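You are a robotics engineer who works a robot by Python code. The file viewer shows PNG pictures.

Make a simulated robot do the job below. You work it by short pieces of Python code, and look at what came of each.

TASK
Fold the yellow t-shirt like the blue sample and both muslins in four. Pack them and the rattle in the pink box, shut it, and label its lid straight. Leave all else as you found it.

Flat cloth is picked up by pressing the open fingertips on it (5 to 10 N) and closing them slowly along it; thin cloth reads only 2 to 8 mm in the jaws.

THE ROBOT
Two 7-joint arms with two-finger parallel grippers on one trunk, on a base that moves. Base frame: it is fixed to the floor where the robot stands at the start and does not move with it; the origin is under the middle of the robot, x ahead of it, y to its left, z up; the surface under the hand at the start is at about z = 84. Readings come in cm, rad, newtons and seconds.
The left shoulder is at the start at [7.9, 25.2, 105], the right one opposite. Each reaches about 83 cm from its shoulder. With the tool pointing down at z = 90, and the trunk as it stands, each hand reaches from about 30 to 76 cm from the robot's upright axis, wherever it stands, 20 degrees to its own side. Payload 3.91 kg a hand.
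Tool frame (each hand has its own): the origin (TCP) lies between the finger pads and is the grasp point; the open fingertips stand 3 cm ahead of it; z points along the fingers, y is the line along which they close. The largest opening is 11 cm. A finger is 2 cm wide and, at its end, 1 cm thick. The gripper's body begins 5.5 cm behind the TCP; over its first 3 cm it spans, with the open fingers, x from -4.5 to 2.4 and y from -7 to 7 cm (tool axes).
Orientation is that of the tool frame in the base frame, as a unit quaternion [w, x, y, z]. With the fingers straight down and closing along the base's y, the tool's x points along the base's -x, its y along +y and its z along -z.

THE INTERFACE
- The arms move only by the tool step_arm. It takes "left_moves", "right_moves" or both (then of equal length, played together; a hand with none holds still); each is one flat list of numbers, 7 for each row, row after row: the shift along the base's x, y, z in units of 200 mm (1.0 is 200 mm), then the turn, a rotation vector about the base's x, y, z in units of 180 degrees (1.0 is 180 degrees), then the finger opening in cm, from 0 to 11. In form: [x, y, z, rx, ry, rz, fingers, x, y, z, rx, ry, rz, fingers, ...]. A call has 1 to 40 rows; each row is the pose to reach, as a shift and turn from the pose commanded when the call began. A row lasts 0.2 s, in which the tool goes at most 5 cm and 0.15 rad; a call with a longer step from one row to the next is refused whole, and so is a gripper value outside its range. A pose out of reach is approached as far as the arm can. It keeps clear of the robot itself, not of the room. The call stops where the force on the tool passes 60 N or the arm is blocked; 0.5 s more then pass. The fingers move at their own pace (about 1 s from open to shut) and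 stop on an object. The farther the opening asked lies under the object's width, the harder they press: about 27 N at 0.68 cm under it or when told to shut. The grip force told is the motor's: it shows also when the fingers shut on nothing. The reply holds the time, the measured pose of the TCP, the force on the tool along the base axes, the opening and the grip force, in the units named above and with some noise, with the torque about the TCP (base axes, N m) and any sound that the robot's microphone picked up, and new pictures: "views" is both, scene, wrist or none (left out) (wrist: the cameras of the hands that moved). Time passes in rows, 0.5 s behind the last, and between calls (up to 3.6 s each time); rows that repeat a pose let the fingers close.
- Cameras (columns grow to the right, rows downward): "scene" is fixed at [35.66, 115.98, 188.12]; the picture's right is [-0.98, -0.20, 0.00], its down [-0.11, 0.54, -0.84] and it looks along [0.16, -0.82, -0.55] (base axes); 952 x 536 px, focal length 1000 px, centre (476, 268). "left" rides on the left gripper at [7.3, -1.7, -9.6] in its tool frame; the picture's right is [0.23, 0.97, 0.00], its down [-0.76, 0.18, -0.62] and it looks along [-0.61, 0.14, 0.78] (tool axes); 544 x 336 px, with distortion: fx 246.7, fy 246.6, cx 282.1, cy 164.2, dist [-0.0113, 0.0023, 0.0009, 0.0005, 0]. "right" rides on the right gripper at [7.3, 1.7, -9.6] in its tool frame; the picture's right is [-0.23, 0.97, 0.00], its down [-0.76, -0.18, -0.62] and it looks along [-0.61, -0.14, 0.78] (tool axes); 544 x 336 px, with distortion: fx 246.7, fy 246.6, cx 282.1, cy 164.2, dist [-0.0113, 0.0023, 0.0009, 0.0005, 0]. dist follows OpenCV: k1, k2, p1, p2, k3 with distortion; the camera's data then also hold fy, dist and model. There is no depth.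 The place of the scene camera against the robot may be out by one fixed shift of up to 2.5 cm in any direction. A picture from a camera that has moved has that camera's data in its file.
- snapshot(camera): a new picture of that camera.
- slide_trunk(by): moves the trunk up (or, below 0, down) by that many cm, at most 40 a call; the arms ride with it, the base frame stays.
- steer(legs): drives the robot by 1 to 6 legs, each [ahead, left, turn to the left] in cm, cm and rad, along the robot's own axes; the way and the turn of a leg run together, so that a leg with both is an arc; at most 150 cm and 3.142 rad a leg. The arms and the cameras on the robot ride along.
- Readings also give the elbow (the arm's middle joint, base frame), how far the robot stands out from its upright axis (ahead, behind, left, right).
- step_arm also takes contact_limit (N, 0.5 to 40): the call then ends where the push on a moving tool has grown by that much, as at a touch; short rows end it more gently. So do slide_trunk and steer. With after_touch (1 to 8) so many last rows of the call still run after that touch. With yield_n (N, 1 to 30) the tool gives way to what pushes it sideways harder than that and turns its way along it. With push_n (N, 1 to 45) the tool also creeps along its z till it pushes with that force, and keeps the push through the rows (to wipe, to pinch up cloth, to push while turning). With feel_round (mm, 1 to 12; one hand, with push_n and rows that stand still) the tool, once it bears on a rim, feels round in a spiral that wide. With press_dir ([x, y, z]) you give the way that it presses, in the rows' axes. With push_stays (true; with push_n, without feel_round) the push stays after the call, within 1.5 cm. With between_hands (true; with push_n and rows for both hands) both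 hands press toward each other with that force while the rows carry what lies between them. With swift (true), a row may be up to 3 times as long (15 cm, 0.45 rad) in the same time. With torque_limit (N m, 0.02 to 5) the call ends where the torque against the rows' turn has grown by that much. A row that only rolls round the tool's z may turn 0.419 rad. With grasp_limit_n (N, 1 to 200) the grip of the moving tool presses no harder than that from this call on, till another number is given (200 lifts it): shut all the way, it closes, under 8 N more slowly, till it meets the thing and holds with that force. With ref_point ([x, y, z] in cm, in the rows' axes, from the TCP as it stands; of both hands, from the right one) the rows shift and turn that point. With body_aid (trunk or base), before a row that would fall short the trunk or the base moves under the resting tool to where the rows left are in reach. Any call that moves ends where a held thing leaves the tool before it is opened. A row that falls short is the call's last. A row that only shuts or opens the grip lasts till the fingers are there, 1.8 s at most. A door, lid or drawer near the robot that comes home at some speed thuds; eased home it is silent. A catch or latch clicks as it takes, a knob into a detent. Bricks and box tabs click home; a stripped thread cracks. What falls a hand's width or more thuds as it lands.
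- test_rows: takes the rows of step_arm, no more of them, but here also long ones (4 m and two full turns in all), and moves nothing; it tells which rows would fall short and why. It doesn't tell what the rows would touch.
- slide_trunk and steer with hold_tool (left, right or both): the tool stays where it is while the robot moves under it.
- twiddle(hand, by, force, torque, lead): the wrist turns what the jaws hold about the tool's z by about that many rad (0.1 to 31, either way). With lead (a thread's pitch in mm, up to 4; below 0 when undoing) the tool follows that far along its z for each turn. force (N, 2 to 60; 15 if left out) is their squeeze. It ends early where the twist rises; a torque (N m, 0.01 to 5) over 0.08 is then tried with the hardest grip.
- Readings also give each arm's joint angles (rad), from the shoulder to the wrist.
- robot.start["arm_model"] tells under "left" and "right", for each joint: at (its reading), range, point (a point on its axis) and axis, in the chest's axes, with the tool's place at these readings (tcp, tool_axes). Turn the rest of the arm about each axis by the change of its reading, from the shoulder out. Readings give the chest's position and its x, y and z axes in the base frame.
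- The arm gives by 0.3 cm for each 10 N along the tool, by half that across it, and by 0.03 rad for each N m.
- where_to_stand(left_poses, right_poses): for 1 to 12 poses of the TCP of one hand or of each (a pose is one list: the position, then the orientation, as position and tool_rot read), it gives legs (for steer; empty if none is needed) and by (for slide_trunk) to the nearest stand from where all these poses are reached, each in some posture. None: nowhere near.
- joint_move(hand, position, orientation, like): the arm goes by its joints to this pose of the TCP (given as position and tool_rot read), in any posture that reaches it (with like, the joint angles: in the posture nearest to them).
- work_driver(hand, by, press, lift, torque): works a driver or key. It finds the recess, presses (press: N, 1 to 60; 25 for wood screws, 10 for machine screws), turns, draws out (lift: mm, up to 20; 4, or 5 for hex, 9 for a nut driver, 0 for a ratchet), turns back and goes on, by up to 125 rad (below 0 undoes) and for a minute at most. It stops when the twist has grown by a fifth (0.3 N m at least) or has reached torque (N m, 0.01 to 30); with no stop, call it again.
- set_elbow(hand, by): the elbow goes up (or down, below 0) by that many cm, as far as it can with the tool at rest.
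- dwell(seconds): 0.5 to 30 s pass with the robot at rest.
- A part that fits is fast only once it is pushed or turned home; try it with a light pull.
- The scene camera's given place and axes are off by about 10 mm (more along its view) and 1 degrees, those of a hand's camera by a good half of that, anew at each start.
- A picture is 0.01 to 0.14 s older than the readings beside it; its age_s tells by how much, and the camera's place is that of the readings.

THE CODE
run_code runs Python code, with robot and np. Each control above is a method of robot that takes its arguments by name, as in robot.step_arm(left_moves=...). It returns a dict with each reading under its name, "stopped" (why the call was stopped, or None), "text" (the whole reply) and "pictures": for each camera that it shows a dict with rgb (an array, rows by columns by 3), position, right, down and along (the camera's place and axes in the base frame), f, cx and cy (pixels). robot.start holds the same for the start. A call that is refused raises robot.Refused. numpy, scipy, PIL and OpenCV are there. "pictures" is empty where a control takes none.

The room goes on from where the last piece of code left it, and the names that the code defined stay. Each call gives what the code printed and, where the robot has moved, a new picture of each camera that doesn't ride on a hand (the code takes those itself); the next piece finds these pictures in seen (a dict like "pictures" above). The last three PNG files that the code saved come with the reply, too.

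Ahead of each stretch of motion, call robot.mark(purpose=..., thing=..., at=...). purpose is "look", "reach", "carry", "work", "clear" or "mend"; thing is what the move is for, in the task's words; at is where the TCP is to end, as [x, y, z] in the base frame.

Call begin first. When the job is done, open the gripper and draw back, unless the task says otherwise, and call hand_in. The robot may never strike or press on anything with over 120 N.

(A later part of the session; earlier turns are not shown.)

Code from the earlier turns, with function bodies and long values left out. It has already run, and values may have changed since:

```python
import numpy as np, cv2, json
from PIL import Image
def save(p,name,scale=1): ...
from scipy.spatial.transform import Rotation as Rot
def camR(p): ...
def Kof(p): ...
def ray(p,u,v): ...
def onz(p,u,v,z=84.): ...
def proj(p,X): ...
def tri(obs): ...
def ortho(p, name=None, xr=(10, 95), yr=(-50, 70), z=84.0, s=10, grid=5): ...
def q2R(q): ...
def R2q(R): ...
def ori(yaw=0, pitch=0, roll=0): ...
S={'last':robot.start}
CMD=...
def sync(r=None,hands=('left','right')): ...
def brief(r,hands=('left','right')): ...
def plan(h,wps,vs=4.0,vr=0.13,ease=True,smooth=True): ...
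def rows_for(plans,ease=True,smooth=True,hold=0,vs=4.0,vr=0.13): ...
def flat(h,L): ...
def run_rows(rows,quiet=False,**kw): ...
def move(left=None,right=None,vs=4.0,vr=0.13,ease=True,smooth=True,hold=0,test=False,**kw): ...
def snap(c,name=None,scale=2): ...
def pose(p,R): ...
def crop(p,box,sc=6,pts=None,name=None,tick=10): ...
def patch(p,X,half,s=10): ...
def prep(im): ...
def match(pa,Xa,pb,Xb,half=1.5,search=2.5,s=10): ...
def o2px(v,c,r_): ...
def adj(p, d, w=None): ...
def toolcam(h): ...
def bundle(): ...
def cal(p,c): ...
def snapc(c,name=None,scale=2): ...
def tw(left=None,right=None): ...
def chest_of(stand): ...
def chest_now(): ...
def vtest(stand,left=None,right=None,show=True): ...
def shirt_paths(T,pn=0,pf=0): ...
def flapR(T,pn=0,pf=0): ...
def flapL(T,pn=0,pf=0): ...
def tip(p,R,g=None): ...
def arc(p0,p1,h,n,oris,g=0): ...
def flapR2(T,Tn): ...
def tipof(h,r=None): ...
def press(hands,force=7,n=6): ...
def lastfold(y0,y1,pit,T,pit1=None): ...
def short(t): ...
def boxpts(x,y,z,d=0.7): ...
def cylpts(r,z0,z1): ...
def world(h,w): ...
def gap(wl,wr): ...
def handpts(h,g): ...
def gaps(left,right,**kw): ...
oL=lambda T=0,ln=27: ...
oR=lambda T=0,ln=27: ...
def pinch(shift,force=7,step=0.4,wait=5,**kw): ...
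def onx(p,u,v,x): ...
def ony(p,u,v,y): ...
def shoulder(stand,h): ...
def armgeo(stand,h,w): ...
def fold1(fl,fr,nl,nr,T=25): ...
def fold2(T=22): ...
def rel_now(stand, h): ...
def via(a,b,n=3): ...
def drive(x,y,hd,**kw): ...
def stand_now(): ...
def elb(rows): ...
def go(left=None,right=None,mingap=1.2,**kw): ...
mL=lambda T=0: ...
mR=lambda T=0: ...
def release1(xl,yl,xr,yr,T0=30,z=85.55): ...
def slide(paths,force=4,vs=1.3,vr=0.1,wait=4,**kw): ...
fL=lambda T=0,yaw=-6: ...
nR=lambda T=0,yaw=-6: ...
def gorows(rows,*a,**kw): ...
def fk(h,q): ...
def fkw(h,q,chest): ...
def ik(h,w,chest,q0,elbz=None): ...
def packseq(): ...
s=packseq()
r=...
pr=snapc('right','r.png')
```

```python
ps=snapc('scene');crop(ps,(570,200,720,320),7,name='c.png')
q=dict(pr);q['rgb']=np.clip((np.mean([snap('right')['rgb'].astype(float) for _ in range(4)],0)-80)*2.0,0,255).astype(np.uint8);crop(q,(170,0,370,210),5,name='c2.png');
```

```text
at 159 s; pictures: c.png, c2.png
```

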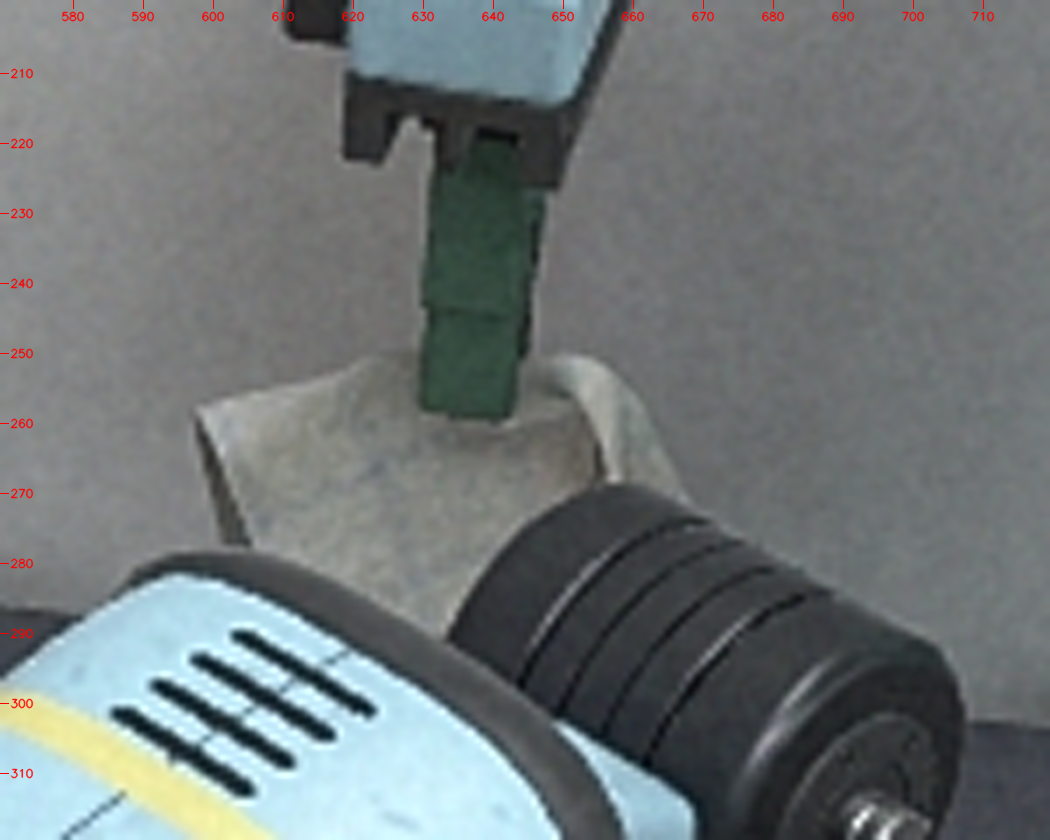

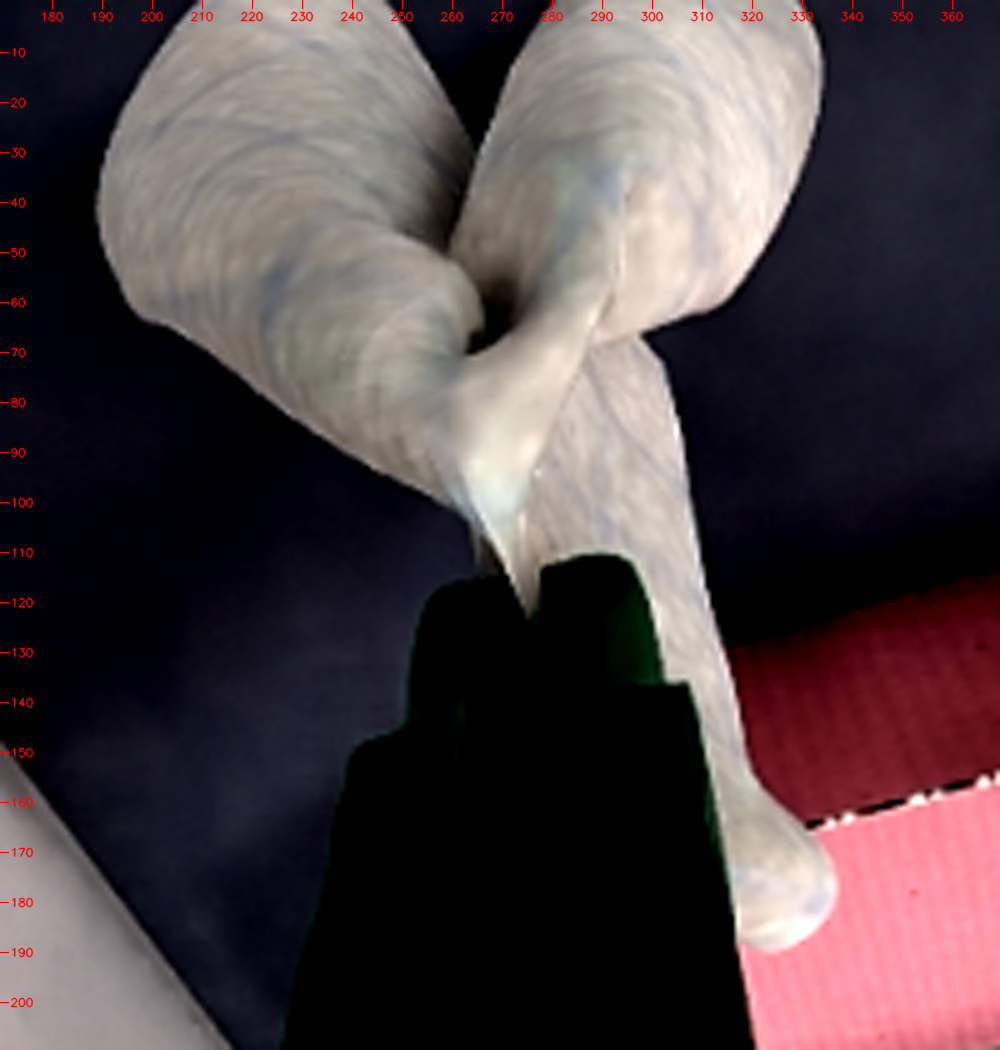

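```python
robot.mark(purpose="look",thing="grey muslin",at=[52,12,101])
r=go(left=[tip((53,15,98),ori(20),6)])
ps=snapc('scene');crop(ps,(560,230,720,400),6,name='c.png');pl=snapc('left','l.png')
```

```text
6 rows, gap 16.4, elbow bound -25.9, every row is in reach
t 160.3 stopped: None
  left p [53.03, 15.09, 100.66] z [ 0.01  0.   -1.  ] y [-0.34  0.94  0.  ] F [0.1, 0.0, 0.3] w 6.15 gf 0.0 elb [51.7, 45.9, 119.1]
  > left joints allow a turn about the tool's z of: [1.745, -4.189]
at 160 s; pictures: scene, c.png, l.png
```

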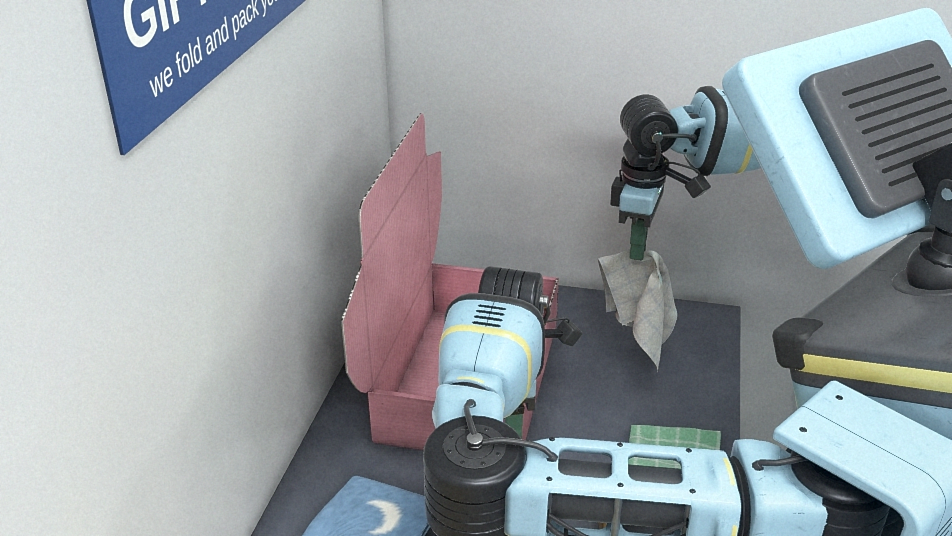

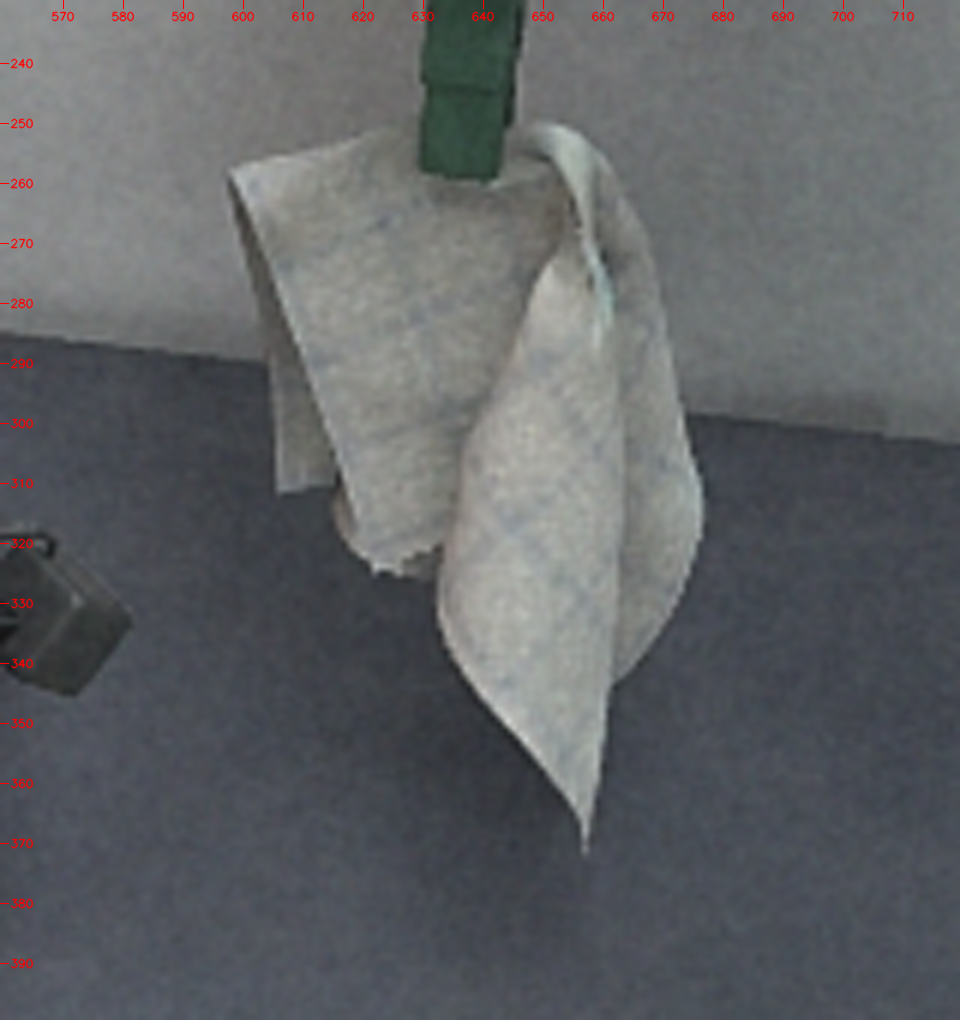

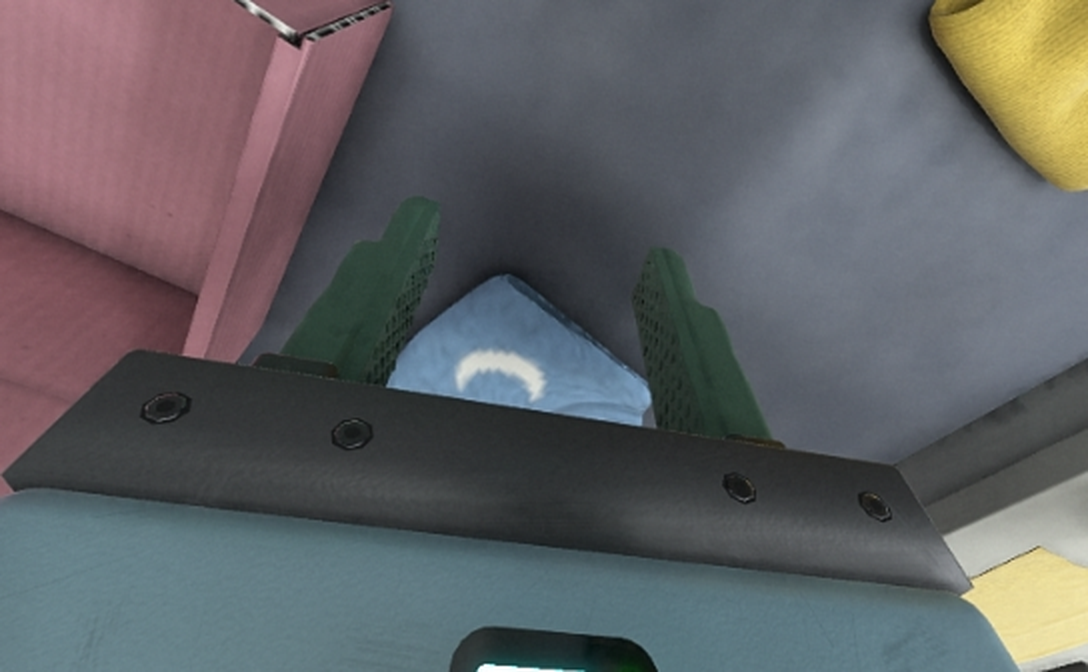

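```python
print('corner guess',ony(ps,657,371,-17),ony(ps,657,371,-20))
robot.mark(purpose="mend",thing="grey muslin",at=[36,8,98])
r=go([tip((45,14,98),ori(55,-40),6),tip((36.5,5,97.5),ori(90,-80),6)],[tip((39,-15,113),ori(-8),0),tip((39,-11,118),ori(-8),0)],vs=3)
r=robot.dwell(seconds=0.5)
ps=snapc('scene');crop(ps,(560,160,720,340),6,name='c.png');pl=snapc('left','l.png')
```

```text
corner guess [ 33.96643559 -17.          85.83294292] [ 33.89415093 -20.          83.50328797]
16 rows, gap 22.2, elbow bound -25.7, every row is in reach
t 164.1 stopped: None
  left p [36.58, 7.99, 97.72] z [-0.   -0.98 -0.17] y [-1. -0.  0.] F [0.6, -0.8, -0.3] w 6.15 gf 0.1 elb [40.69, 57.21, 98.4]
  right p [38.84, -10.98, 120.68] z [ 0.  0. -1.] y [0.14 0.99 0.  ] F [-0.2, -0.2, 0.0] w 0.2 gf 27.6 elb [10.9, -21.11, 131.3]
  > left joints allow a turn about the tool's z of: [3.491, -3.665]
  > right joints allow a turn about the tool's z of: [5.934, -0.349]
at 165 s; pictures: scene, c.png, l.png
```

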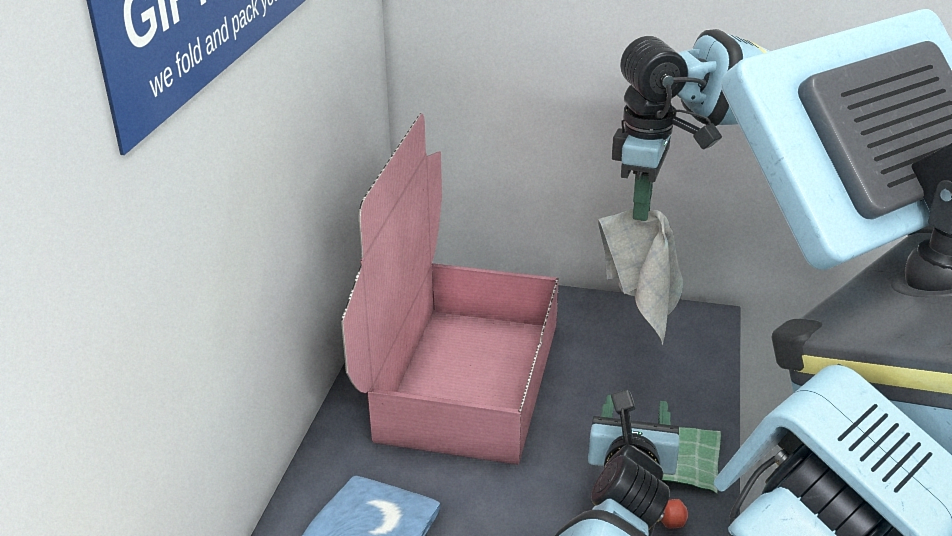

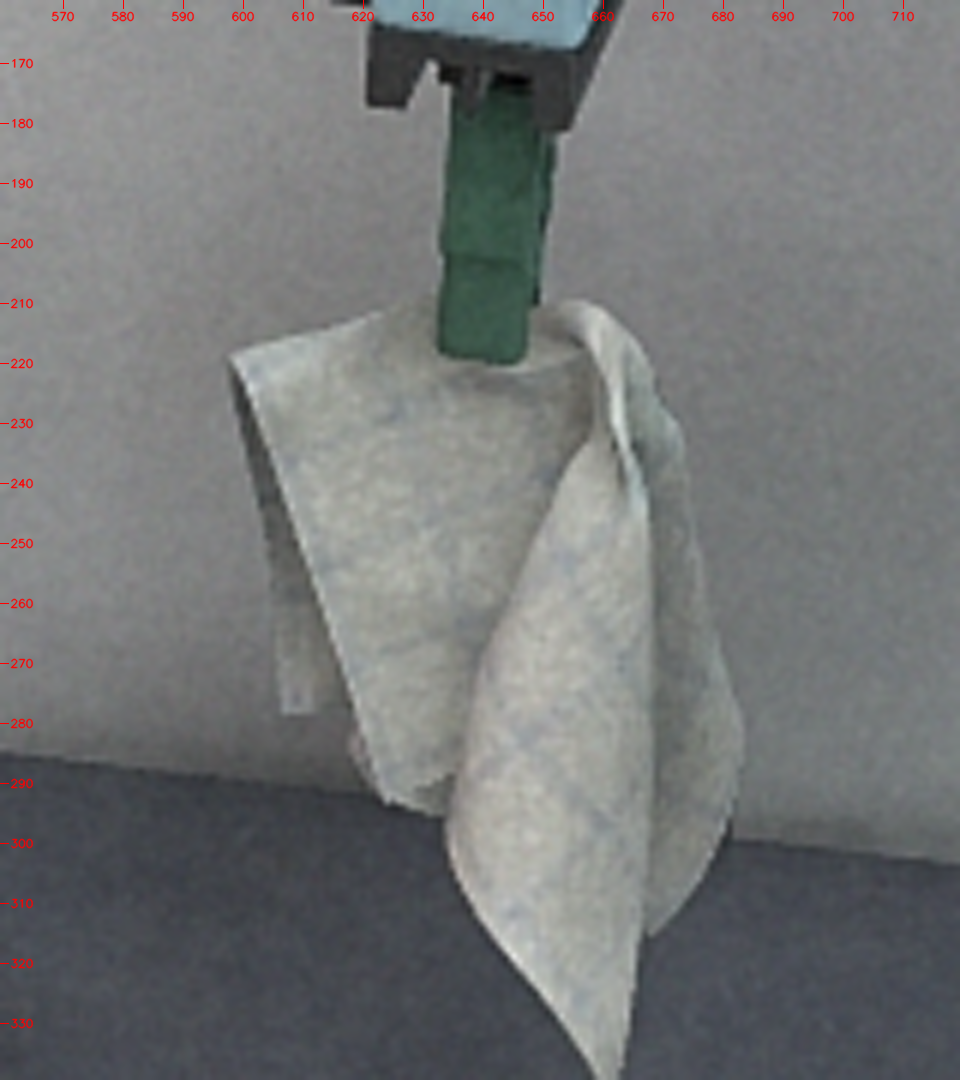

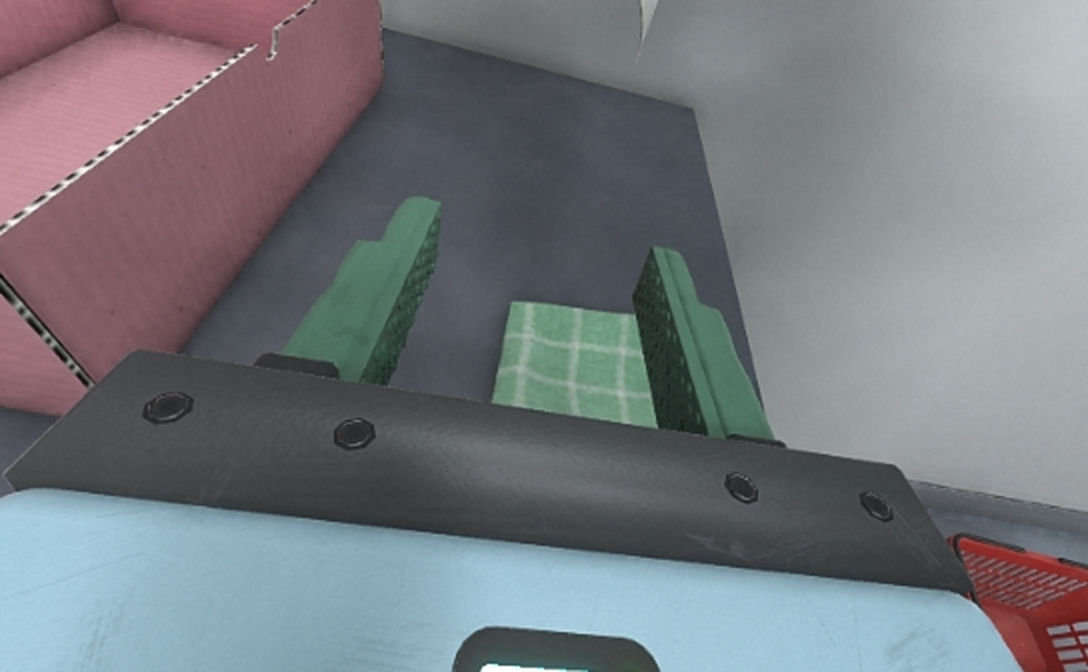

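```python
a=crop(ps,(630,300,700,360),9);b=crop(pl,(290,0,360,60),9);Image.fromarray(np.hstack([a,b])).save('c.png')
print(tri([(ps,662.3,344.5),(pl,318.5,31)]))
```

```text
(array([33.81307462, -5.77090449, 99.51704136]), [array([0.4, 0.2]), array([-0.6, -0.5])])
at 165 s; pictures: c.png
```

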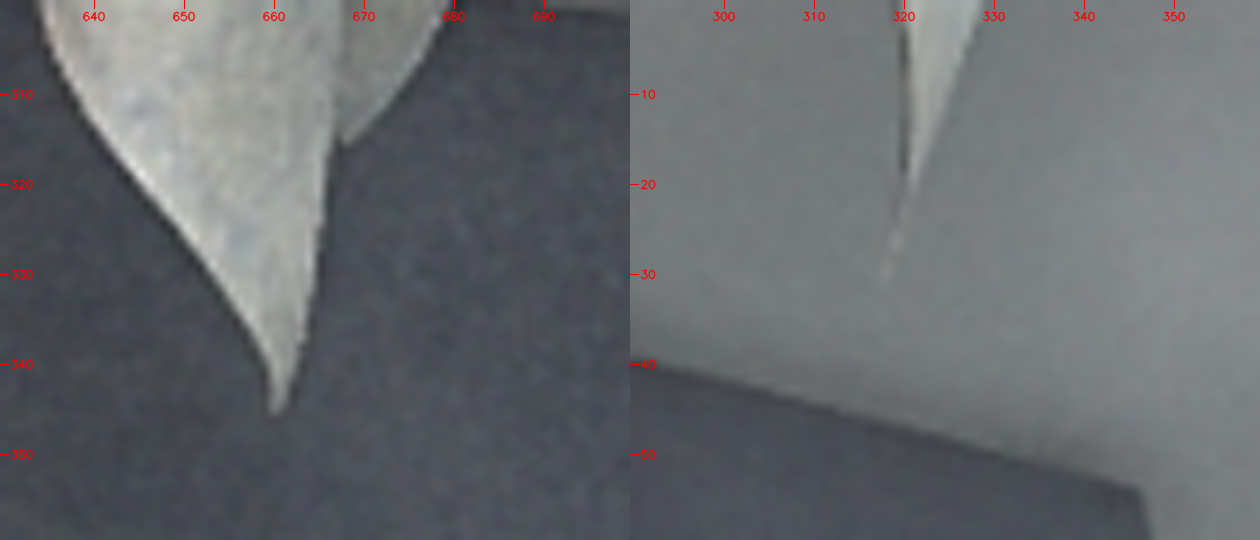

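```python
plA=pl;psA=ps
print(tri([(ps,660.3,345.7),(pl,317.5,31.5)]))
r=go(left=[tip((34.2,-0.5,101.6),ori(90,-80),4.5)],vs=2)
pl=snapc('left','l.png');crop(pl,(220,0,340,130),7,name='c.png');
```

```text
(array([34.04717174, -5.14986038, 99.68934952]), [array([0.7, 0.4]), array([-1.1, -1. ])])
5 rows, gap 18.0, elbow bound -21.6, every row is in reach
t 166.8 stopped: None
  left p [34.25, 2.54, 101.8] z [-0.   -0.98 -0.18] y [-1.  0.  0.] F [0.6, -0.7, -0.6] w 4.65 gf 0.1 elb [38.27, 49.1, 92.5]
  > left joints allow a turn about the tool's z of: [3.491, -2.269]
at 167 s; pictures: scene, l.png, c.png
```

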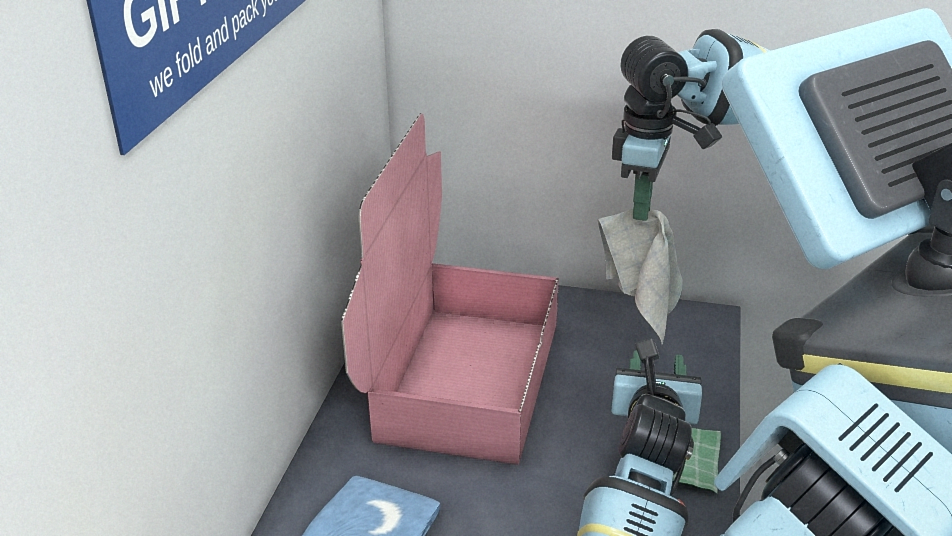

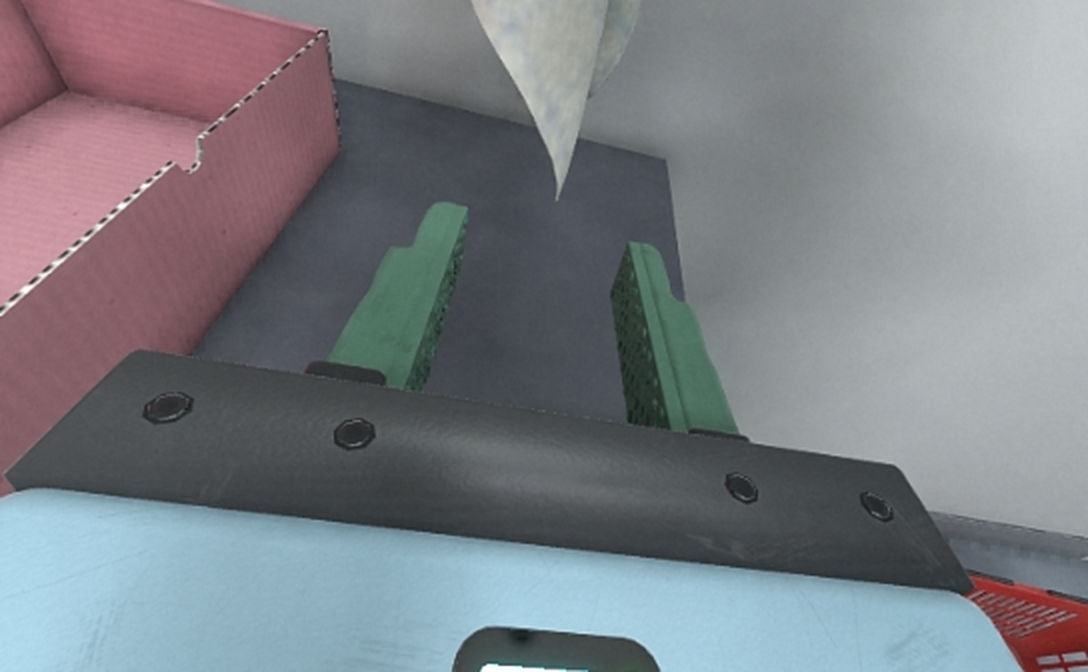

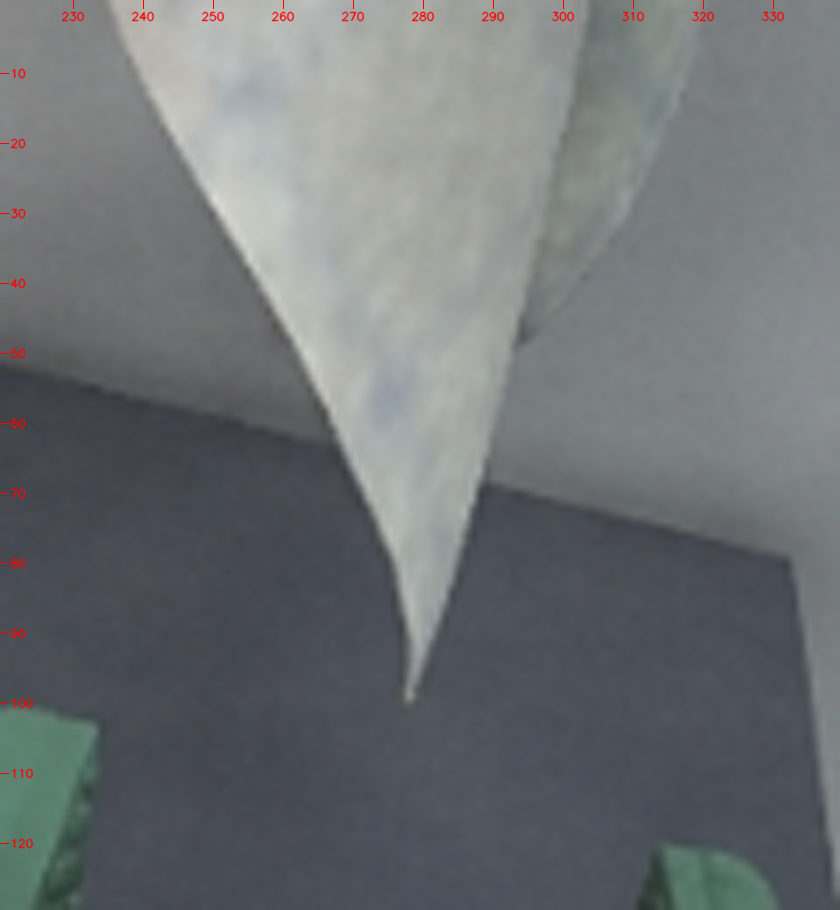

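```python
print(tri([(plA,317.5,31.5),(pl,278,100.3)]),tri([(plA,317.5,31.5),(pl,278,100.3),(psA,660.3,345.7)]))
print(S['last']['left_joint angles'])
r=robot.set_elbow(hand='left',by=18);brief(r,['left']);print(r['left_joint angles'])
```

```text
(array([33.68694065, -6.58083988, 99.16656474]), [array([-0.1, -0.1]), array([0.1, 0.1])]) (array([33.93591961, -5.56130592, 99.59903545]), [array([-0.5, -1.5]), array([-2.3,  2.3]), array([ 1.5, -0.7])])
[0.742, 0.6, -0.789, 2.381, -2.688, 0.702, 0.3]
t 167.9 stopped: None
  left p [34.2, 2.55, 101.73] z [-0.   -0.98 -0.18] y [-1.  0.  0.] F [0.5, -0.8, -0.5] w 4.65 gf 0.1 elb [42.3, 49.69, 96.29]
  > left hand out of reach, approached as far as the arm can: row 1
[0.913, 0.714, -0.983, 2.381, -2.854, 0.632, 0.583]
at 168 s; pictures: scene
```

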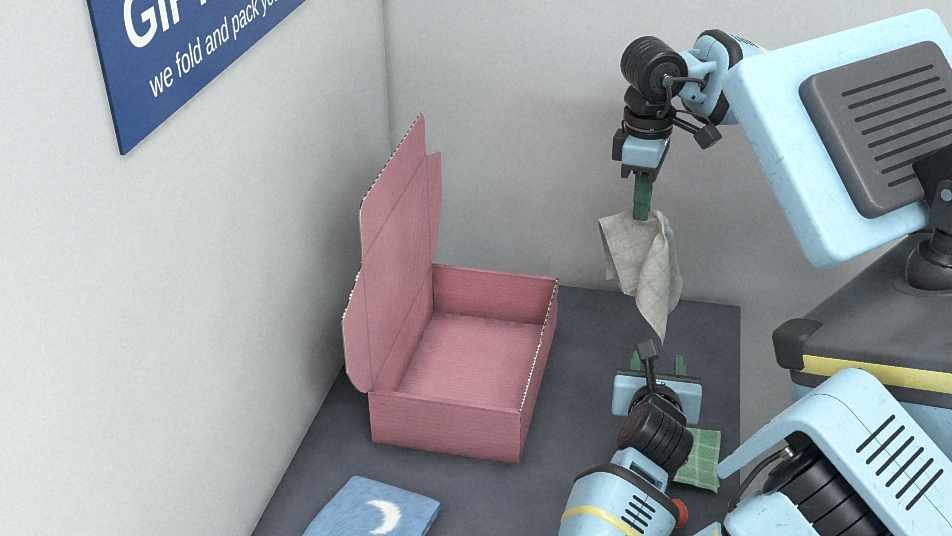

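```python
def elbrange(h,w,q0=None):
    q0=np.array(S['last'][h+'_joint angles']) if q0 is None else q0
    q,e,el=ik(h,w,chest_now(),q0,140);return np.round(el,1),round(e,2),np.round(q,2)
for yaw,pit in((90,-80),(90,-65),(90,-55),(110,-80),(110,-65),(125,-70),(70,-70)):
    print(yaw,pit,elbrange('left',tip((33.8,-8,101),ori(yaw,pit))))
```

```text
90 -80 (array([42.6, 41.7, 95.4]), np.float64(0.32), array([ 1.04,  0.5 , -1.06,  2.17, -2.86,  0.67,  0.57]))
90 -65 (array([ 51.4,  36.4, 117.2]), np.float64(0.24), array([ 1.93,  0.53, -1.82,  2.18, -2.86,  0.72,  1.37]))
90 -55 (array([ 46.7,  30.8, 132.5]), np.float64(0.05), array([ 2.45,  0.28, -2.25,  2.14, -2.86,  0.54,  1.89]))
110 -80 (array([ 8.4, 32.1, 88.3]), np.float64(3.06), array([ 0.21, -0.4 , -0.41,  2.22, -2.86,  0.9 , -0.65]))
110 -65 (array([ 44.9,  25.7, 130.5]), np.float64(0.9), array([ 2.37,  0.13, -2.19,  2.23, -2.86,  1.13,  2.15]))
125 -70 (array([ 28.8,  16.8, 137.6]), np.float64(0.01), array([ 2.71, -0.4 , -2.42,  2.18, -2.63,  1.25,  2.83]))
70 -70 (array([ 51.7,  38.7, 118.1]), np.float64(0.11), array([ 1.97,  0.6 , -1.91,  2.01, -2.86,  0.13,  1.21]))
at 168 s; pictures: none, as the robot has not moved
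```

```python
r=go(left=[tip((34.1,-2.5,102.3),ori(90,-59),4.6),tip((33.85,-7.9,100.0),ori(90,-59),4.6)],vs=1.5,vr=0.1)
pl=snapc('left');crop(pl,(200,20,360,170),5,name='c.png')
print(r['left_joint angles'])
```

```text
9 rows, gap 7.8, elbow bound -21.6, every row is in reach
t 170.1 stopped: None
  left p [33.9, -5.31, 101.19] z [-0.   -0.85 -0.52] y [-1.   -0.    0.01] F [0.2, -0.7, -0.3] w 4.65 gf 0.0 elb [45.19, 36.99, 99.08]
  > left joints allow a turn about the tool's z of: [4.538, -2.443]
[1.239, 0.421, -1.077, 2.155, -2.539, 1.101, 0.515]
at 170 s; pictures: scene, c.png
```

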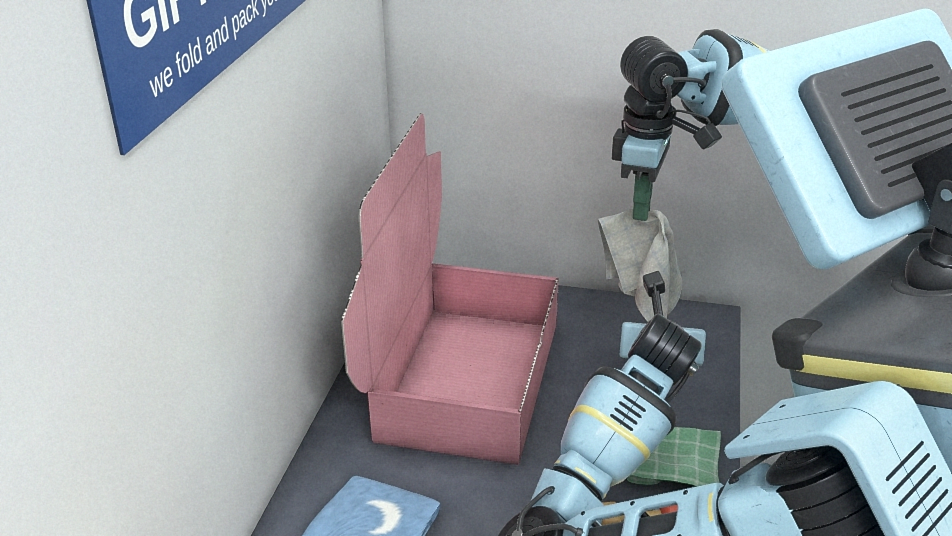

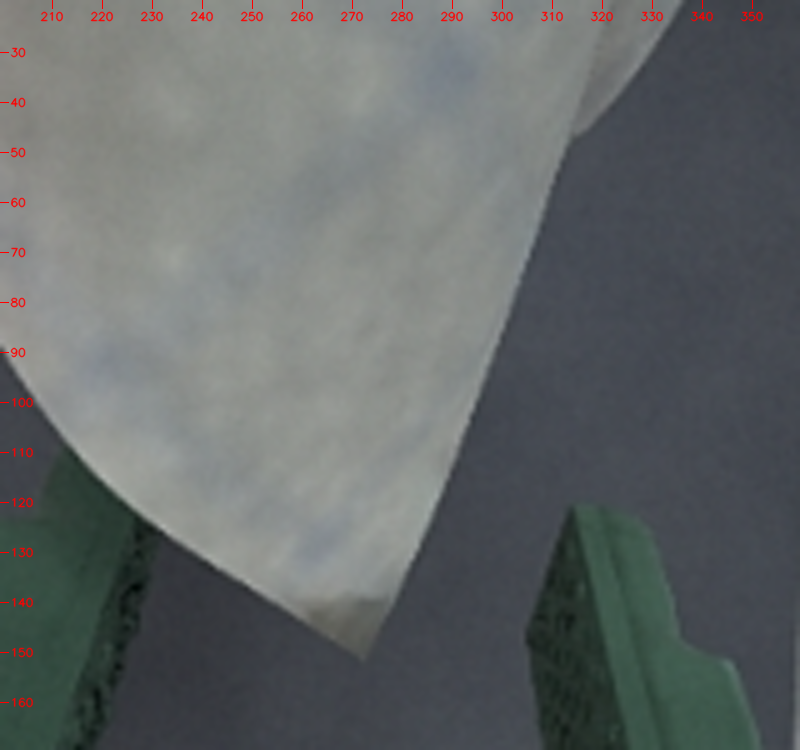

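```python
print(CMD)
ps=snapc('scene','s.png'); pl=snapc('left','l.png'); pr=snapc('right','r.png')
```

```text
{'left': {'p': array([ 33.85      ,  -5.3284981 , 101.54511422]), 'R': Rotation.from_matrix(array([[-6.93889390e-17, -1.00000000e+00, -1.66533454e-16],
                            [-5.15038075e-01,  1.52655666e-16, -8.57167301e-01],
                            [ 8.57167301e-01,  0.00000000e+00, -5.15038075e-01]])), 'g': np.float64(4.6)}, 'right': {'p': array([ 39., -11., 121.]), 'R': Rotation.from_matrix(array([[-0.99026807,  0.1391731 ,  0.        ],
                            [ 0.1391731 ,  0.99026807,  0.        ],
                            [ 0.        ,  0.        , -1.        ]])), 'g': np.float64(0.0)}}
at 170 s; pictures: s.png, l.png, r.png
```

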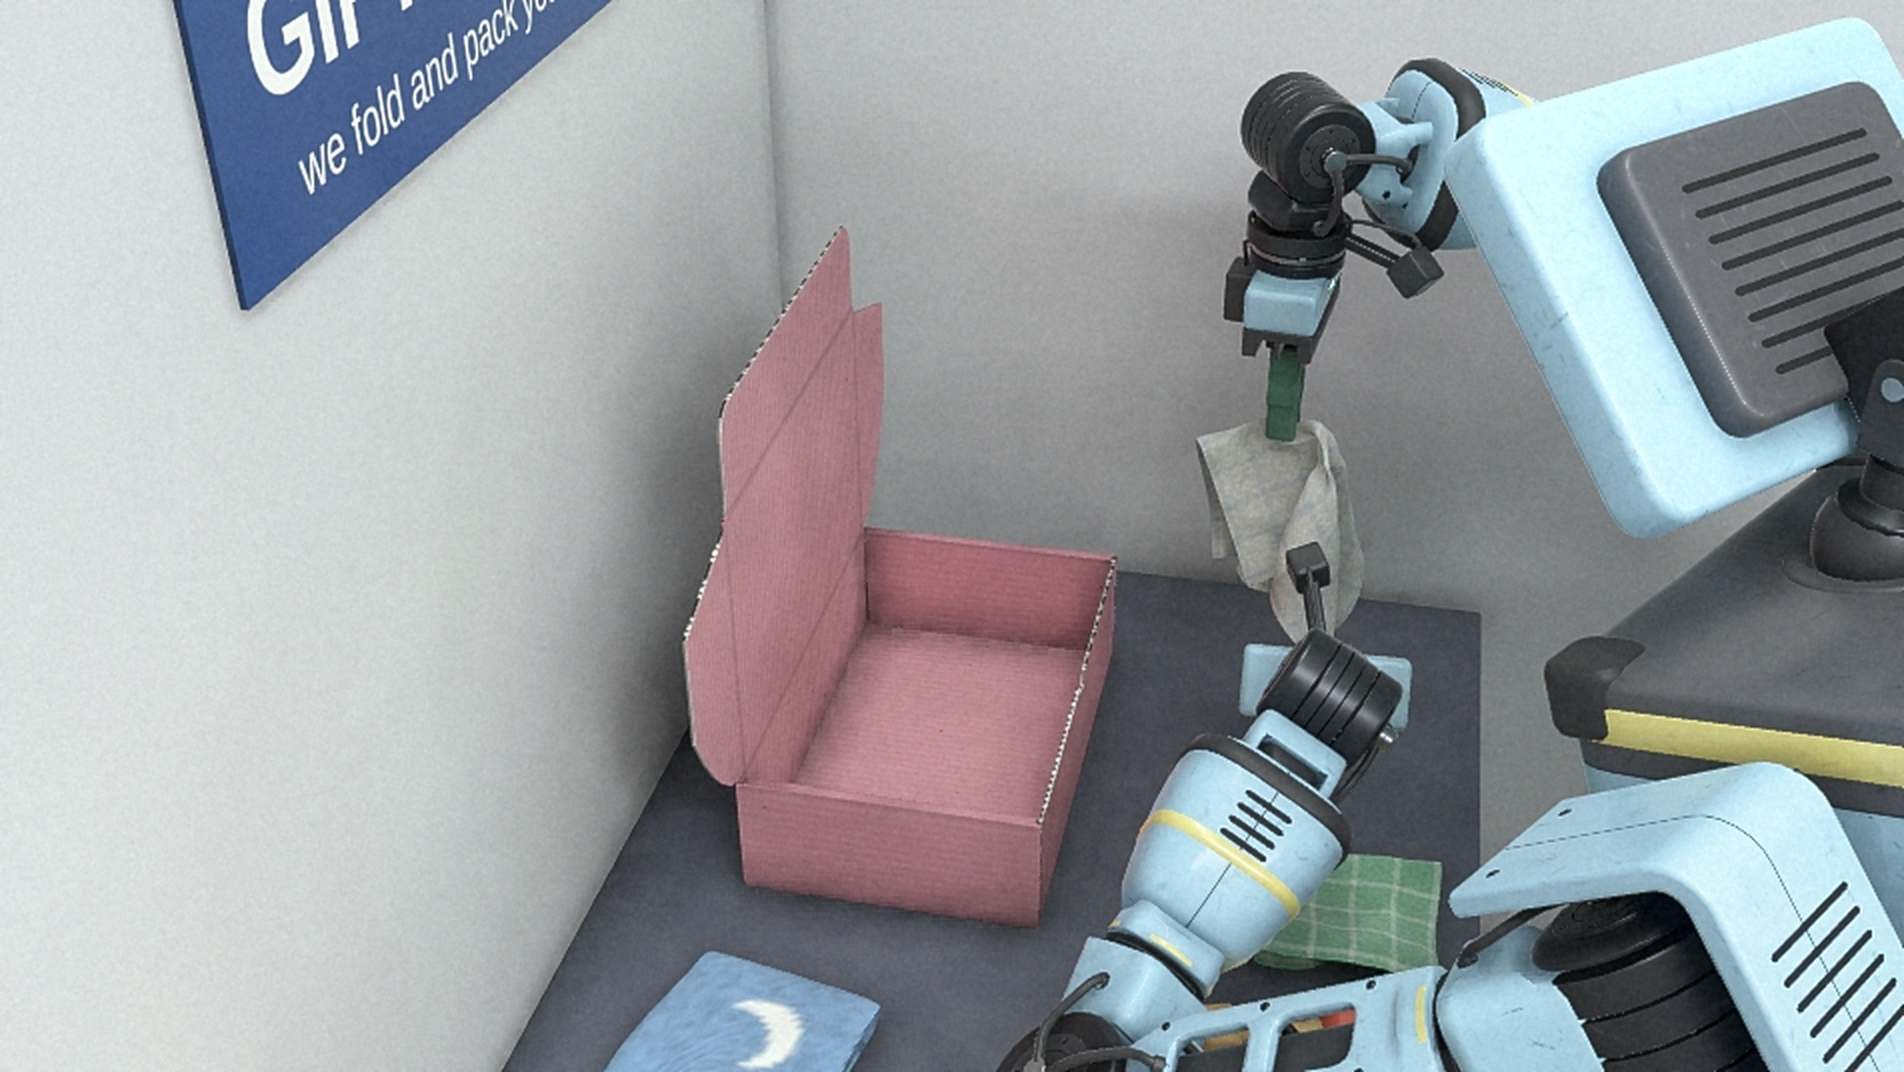

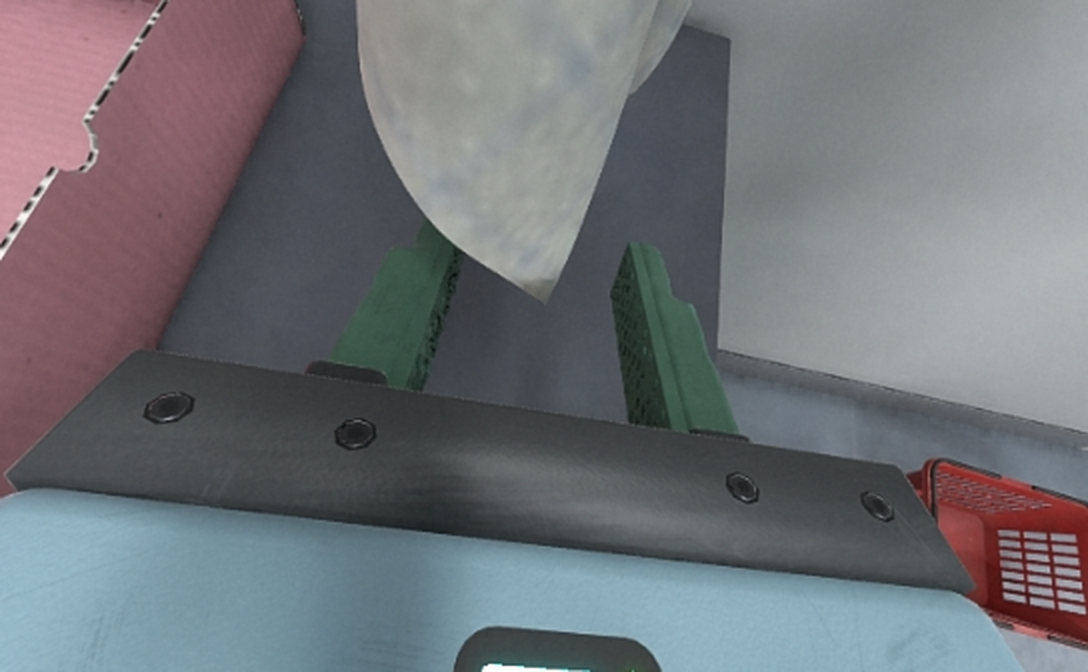

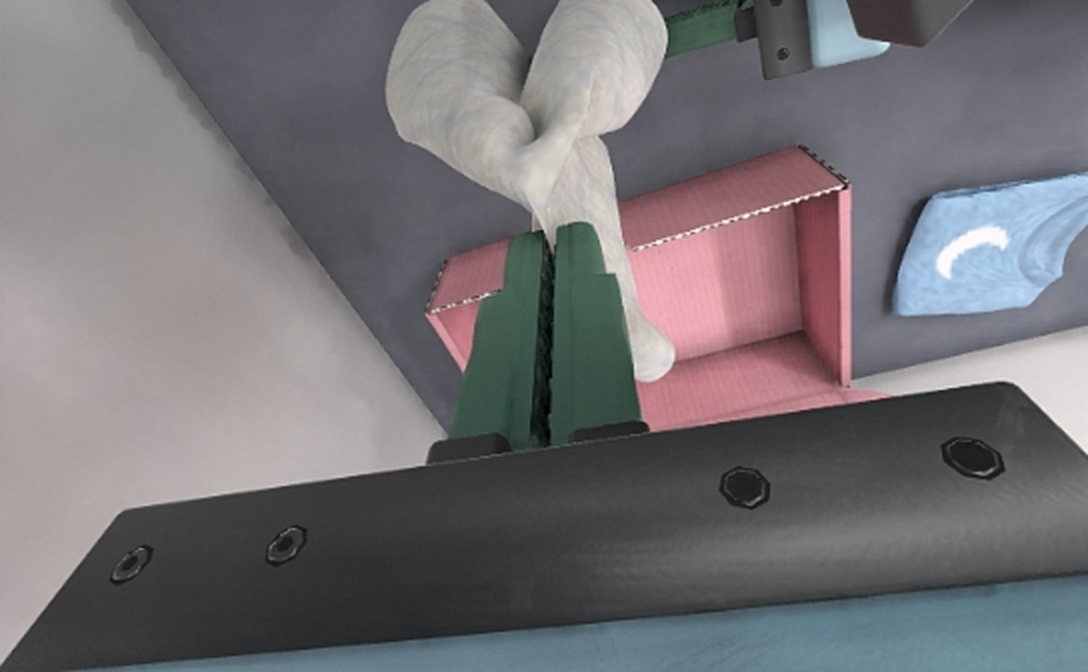

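```python
robot.mark(purpose='mend',thing='grey muslin',at=[float(v) for v in CMD['left']['p']])
c=CMD['left']
r=run_rows({'left':[(c['p'],c['R'],0.)]*2},quiet=True); brief(r); CMD['left']['g']=0
ps=snapc('scene','s.png'); pl=snapc('left','l.png')
```

```text
t 171.0 stopped: None
  left p [33.88, -5.24, 101.18] z [-0.   -0.85 -0.52] y [-1. -0.  0.] F [0.3, -0.7, -0.3] w 0.17 gf 26.7 elb [45.19, 36.99, 99.08]
  right p [38.83, -11.02, 120.66] z [ 0.  0. -1.] y [0.14 0.99 0.  ] F [-0.5, 0.2, -0.3] w 0.2 gf 26.6 elb [10.9, -21.1, 131.3]
  > left joints allow a turn about the tool's z of: [4.538, -2.443]
at 171 s; pictures: scene, s.png, l.png
```

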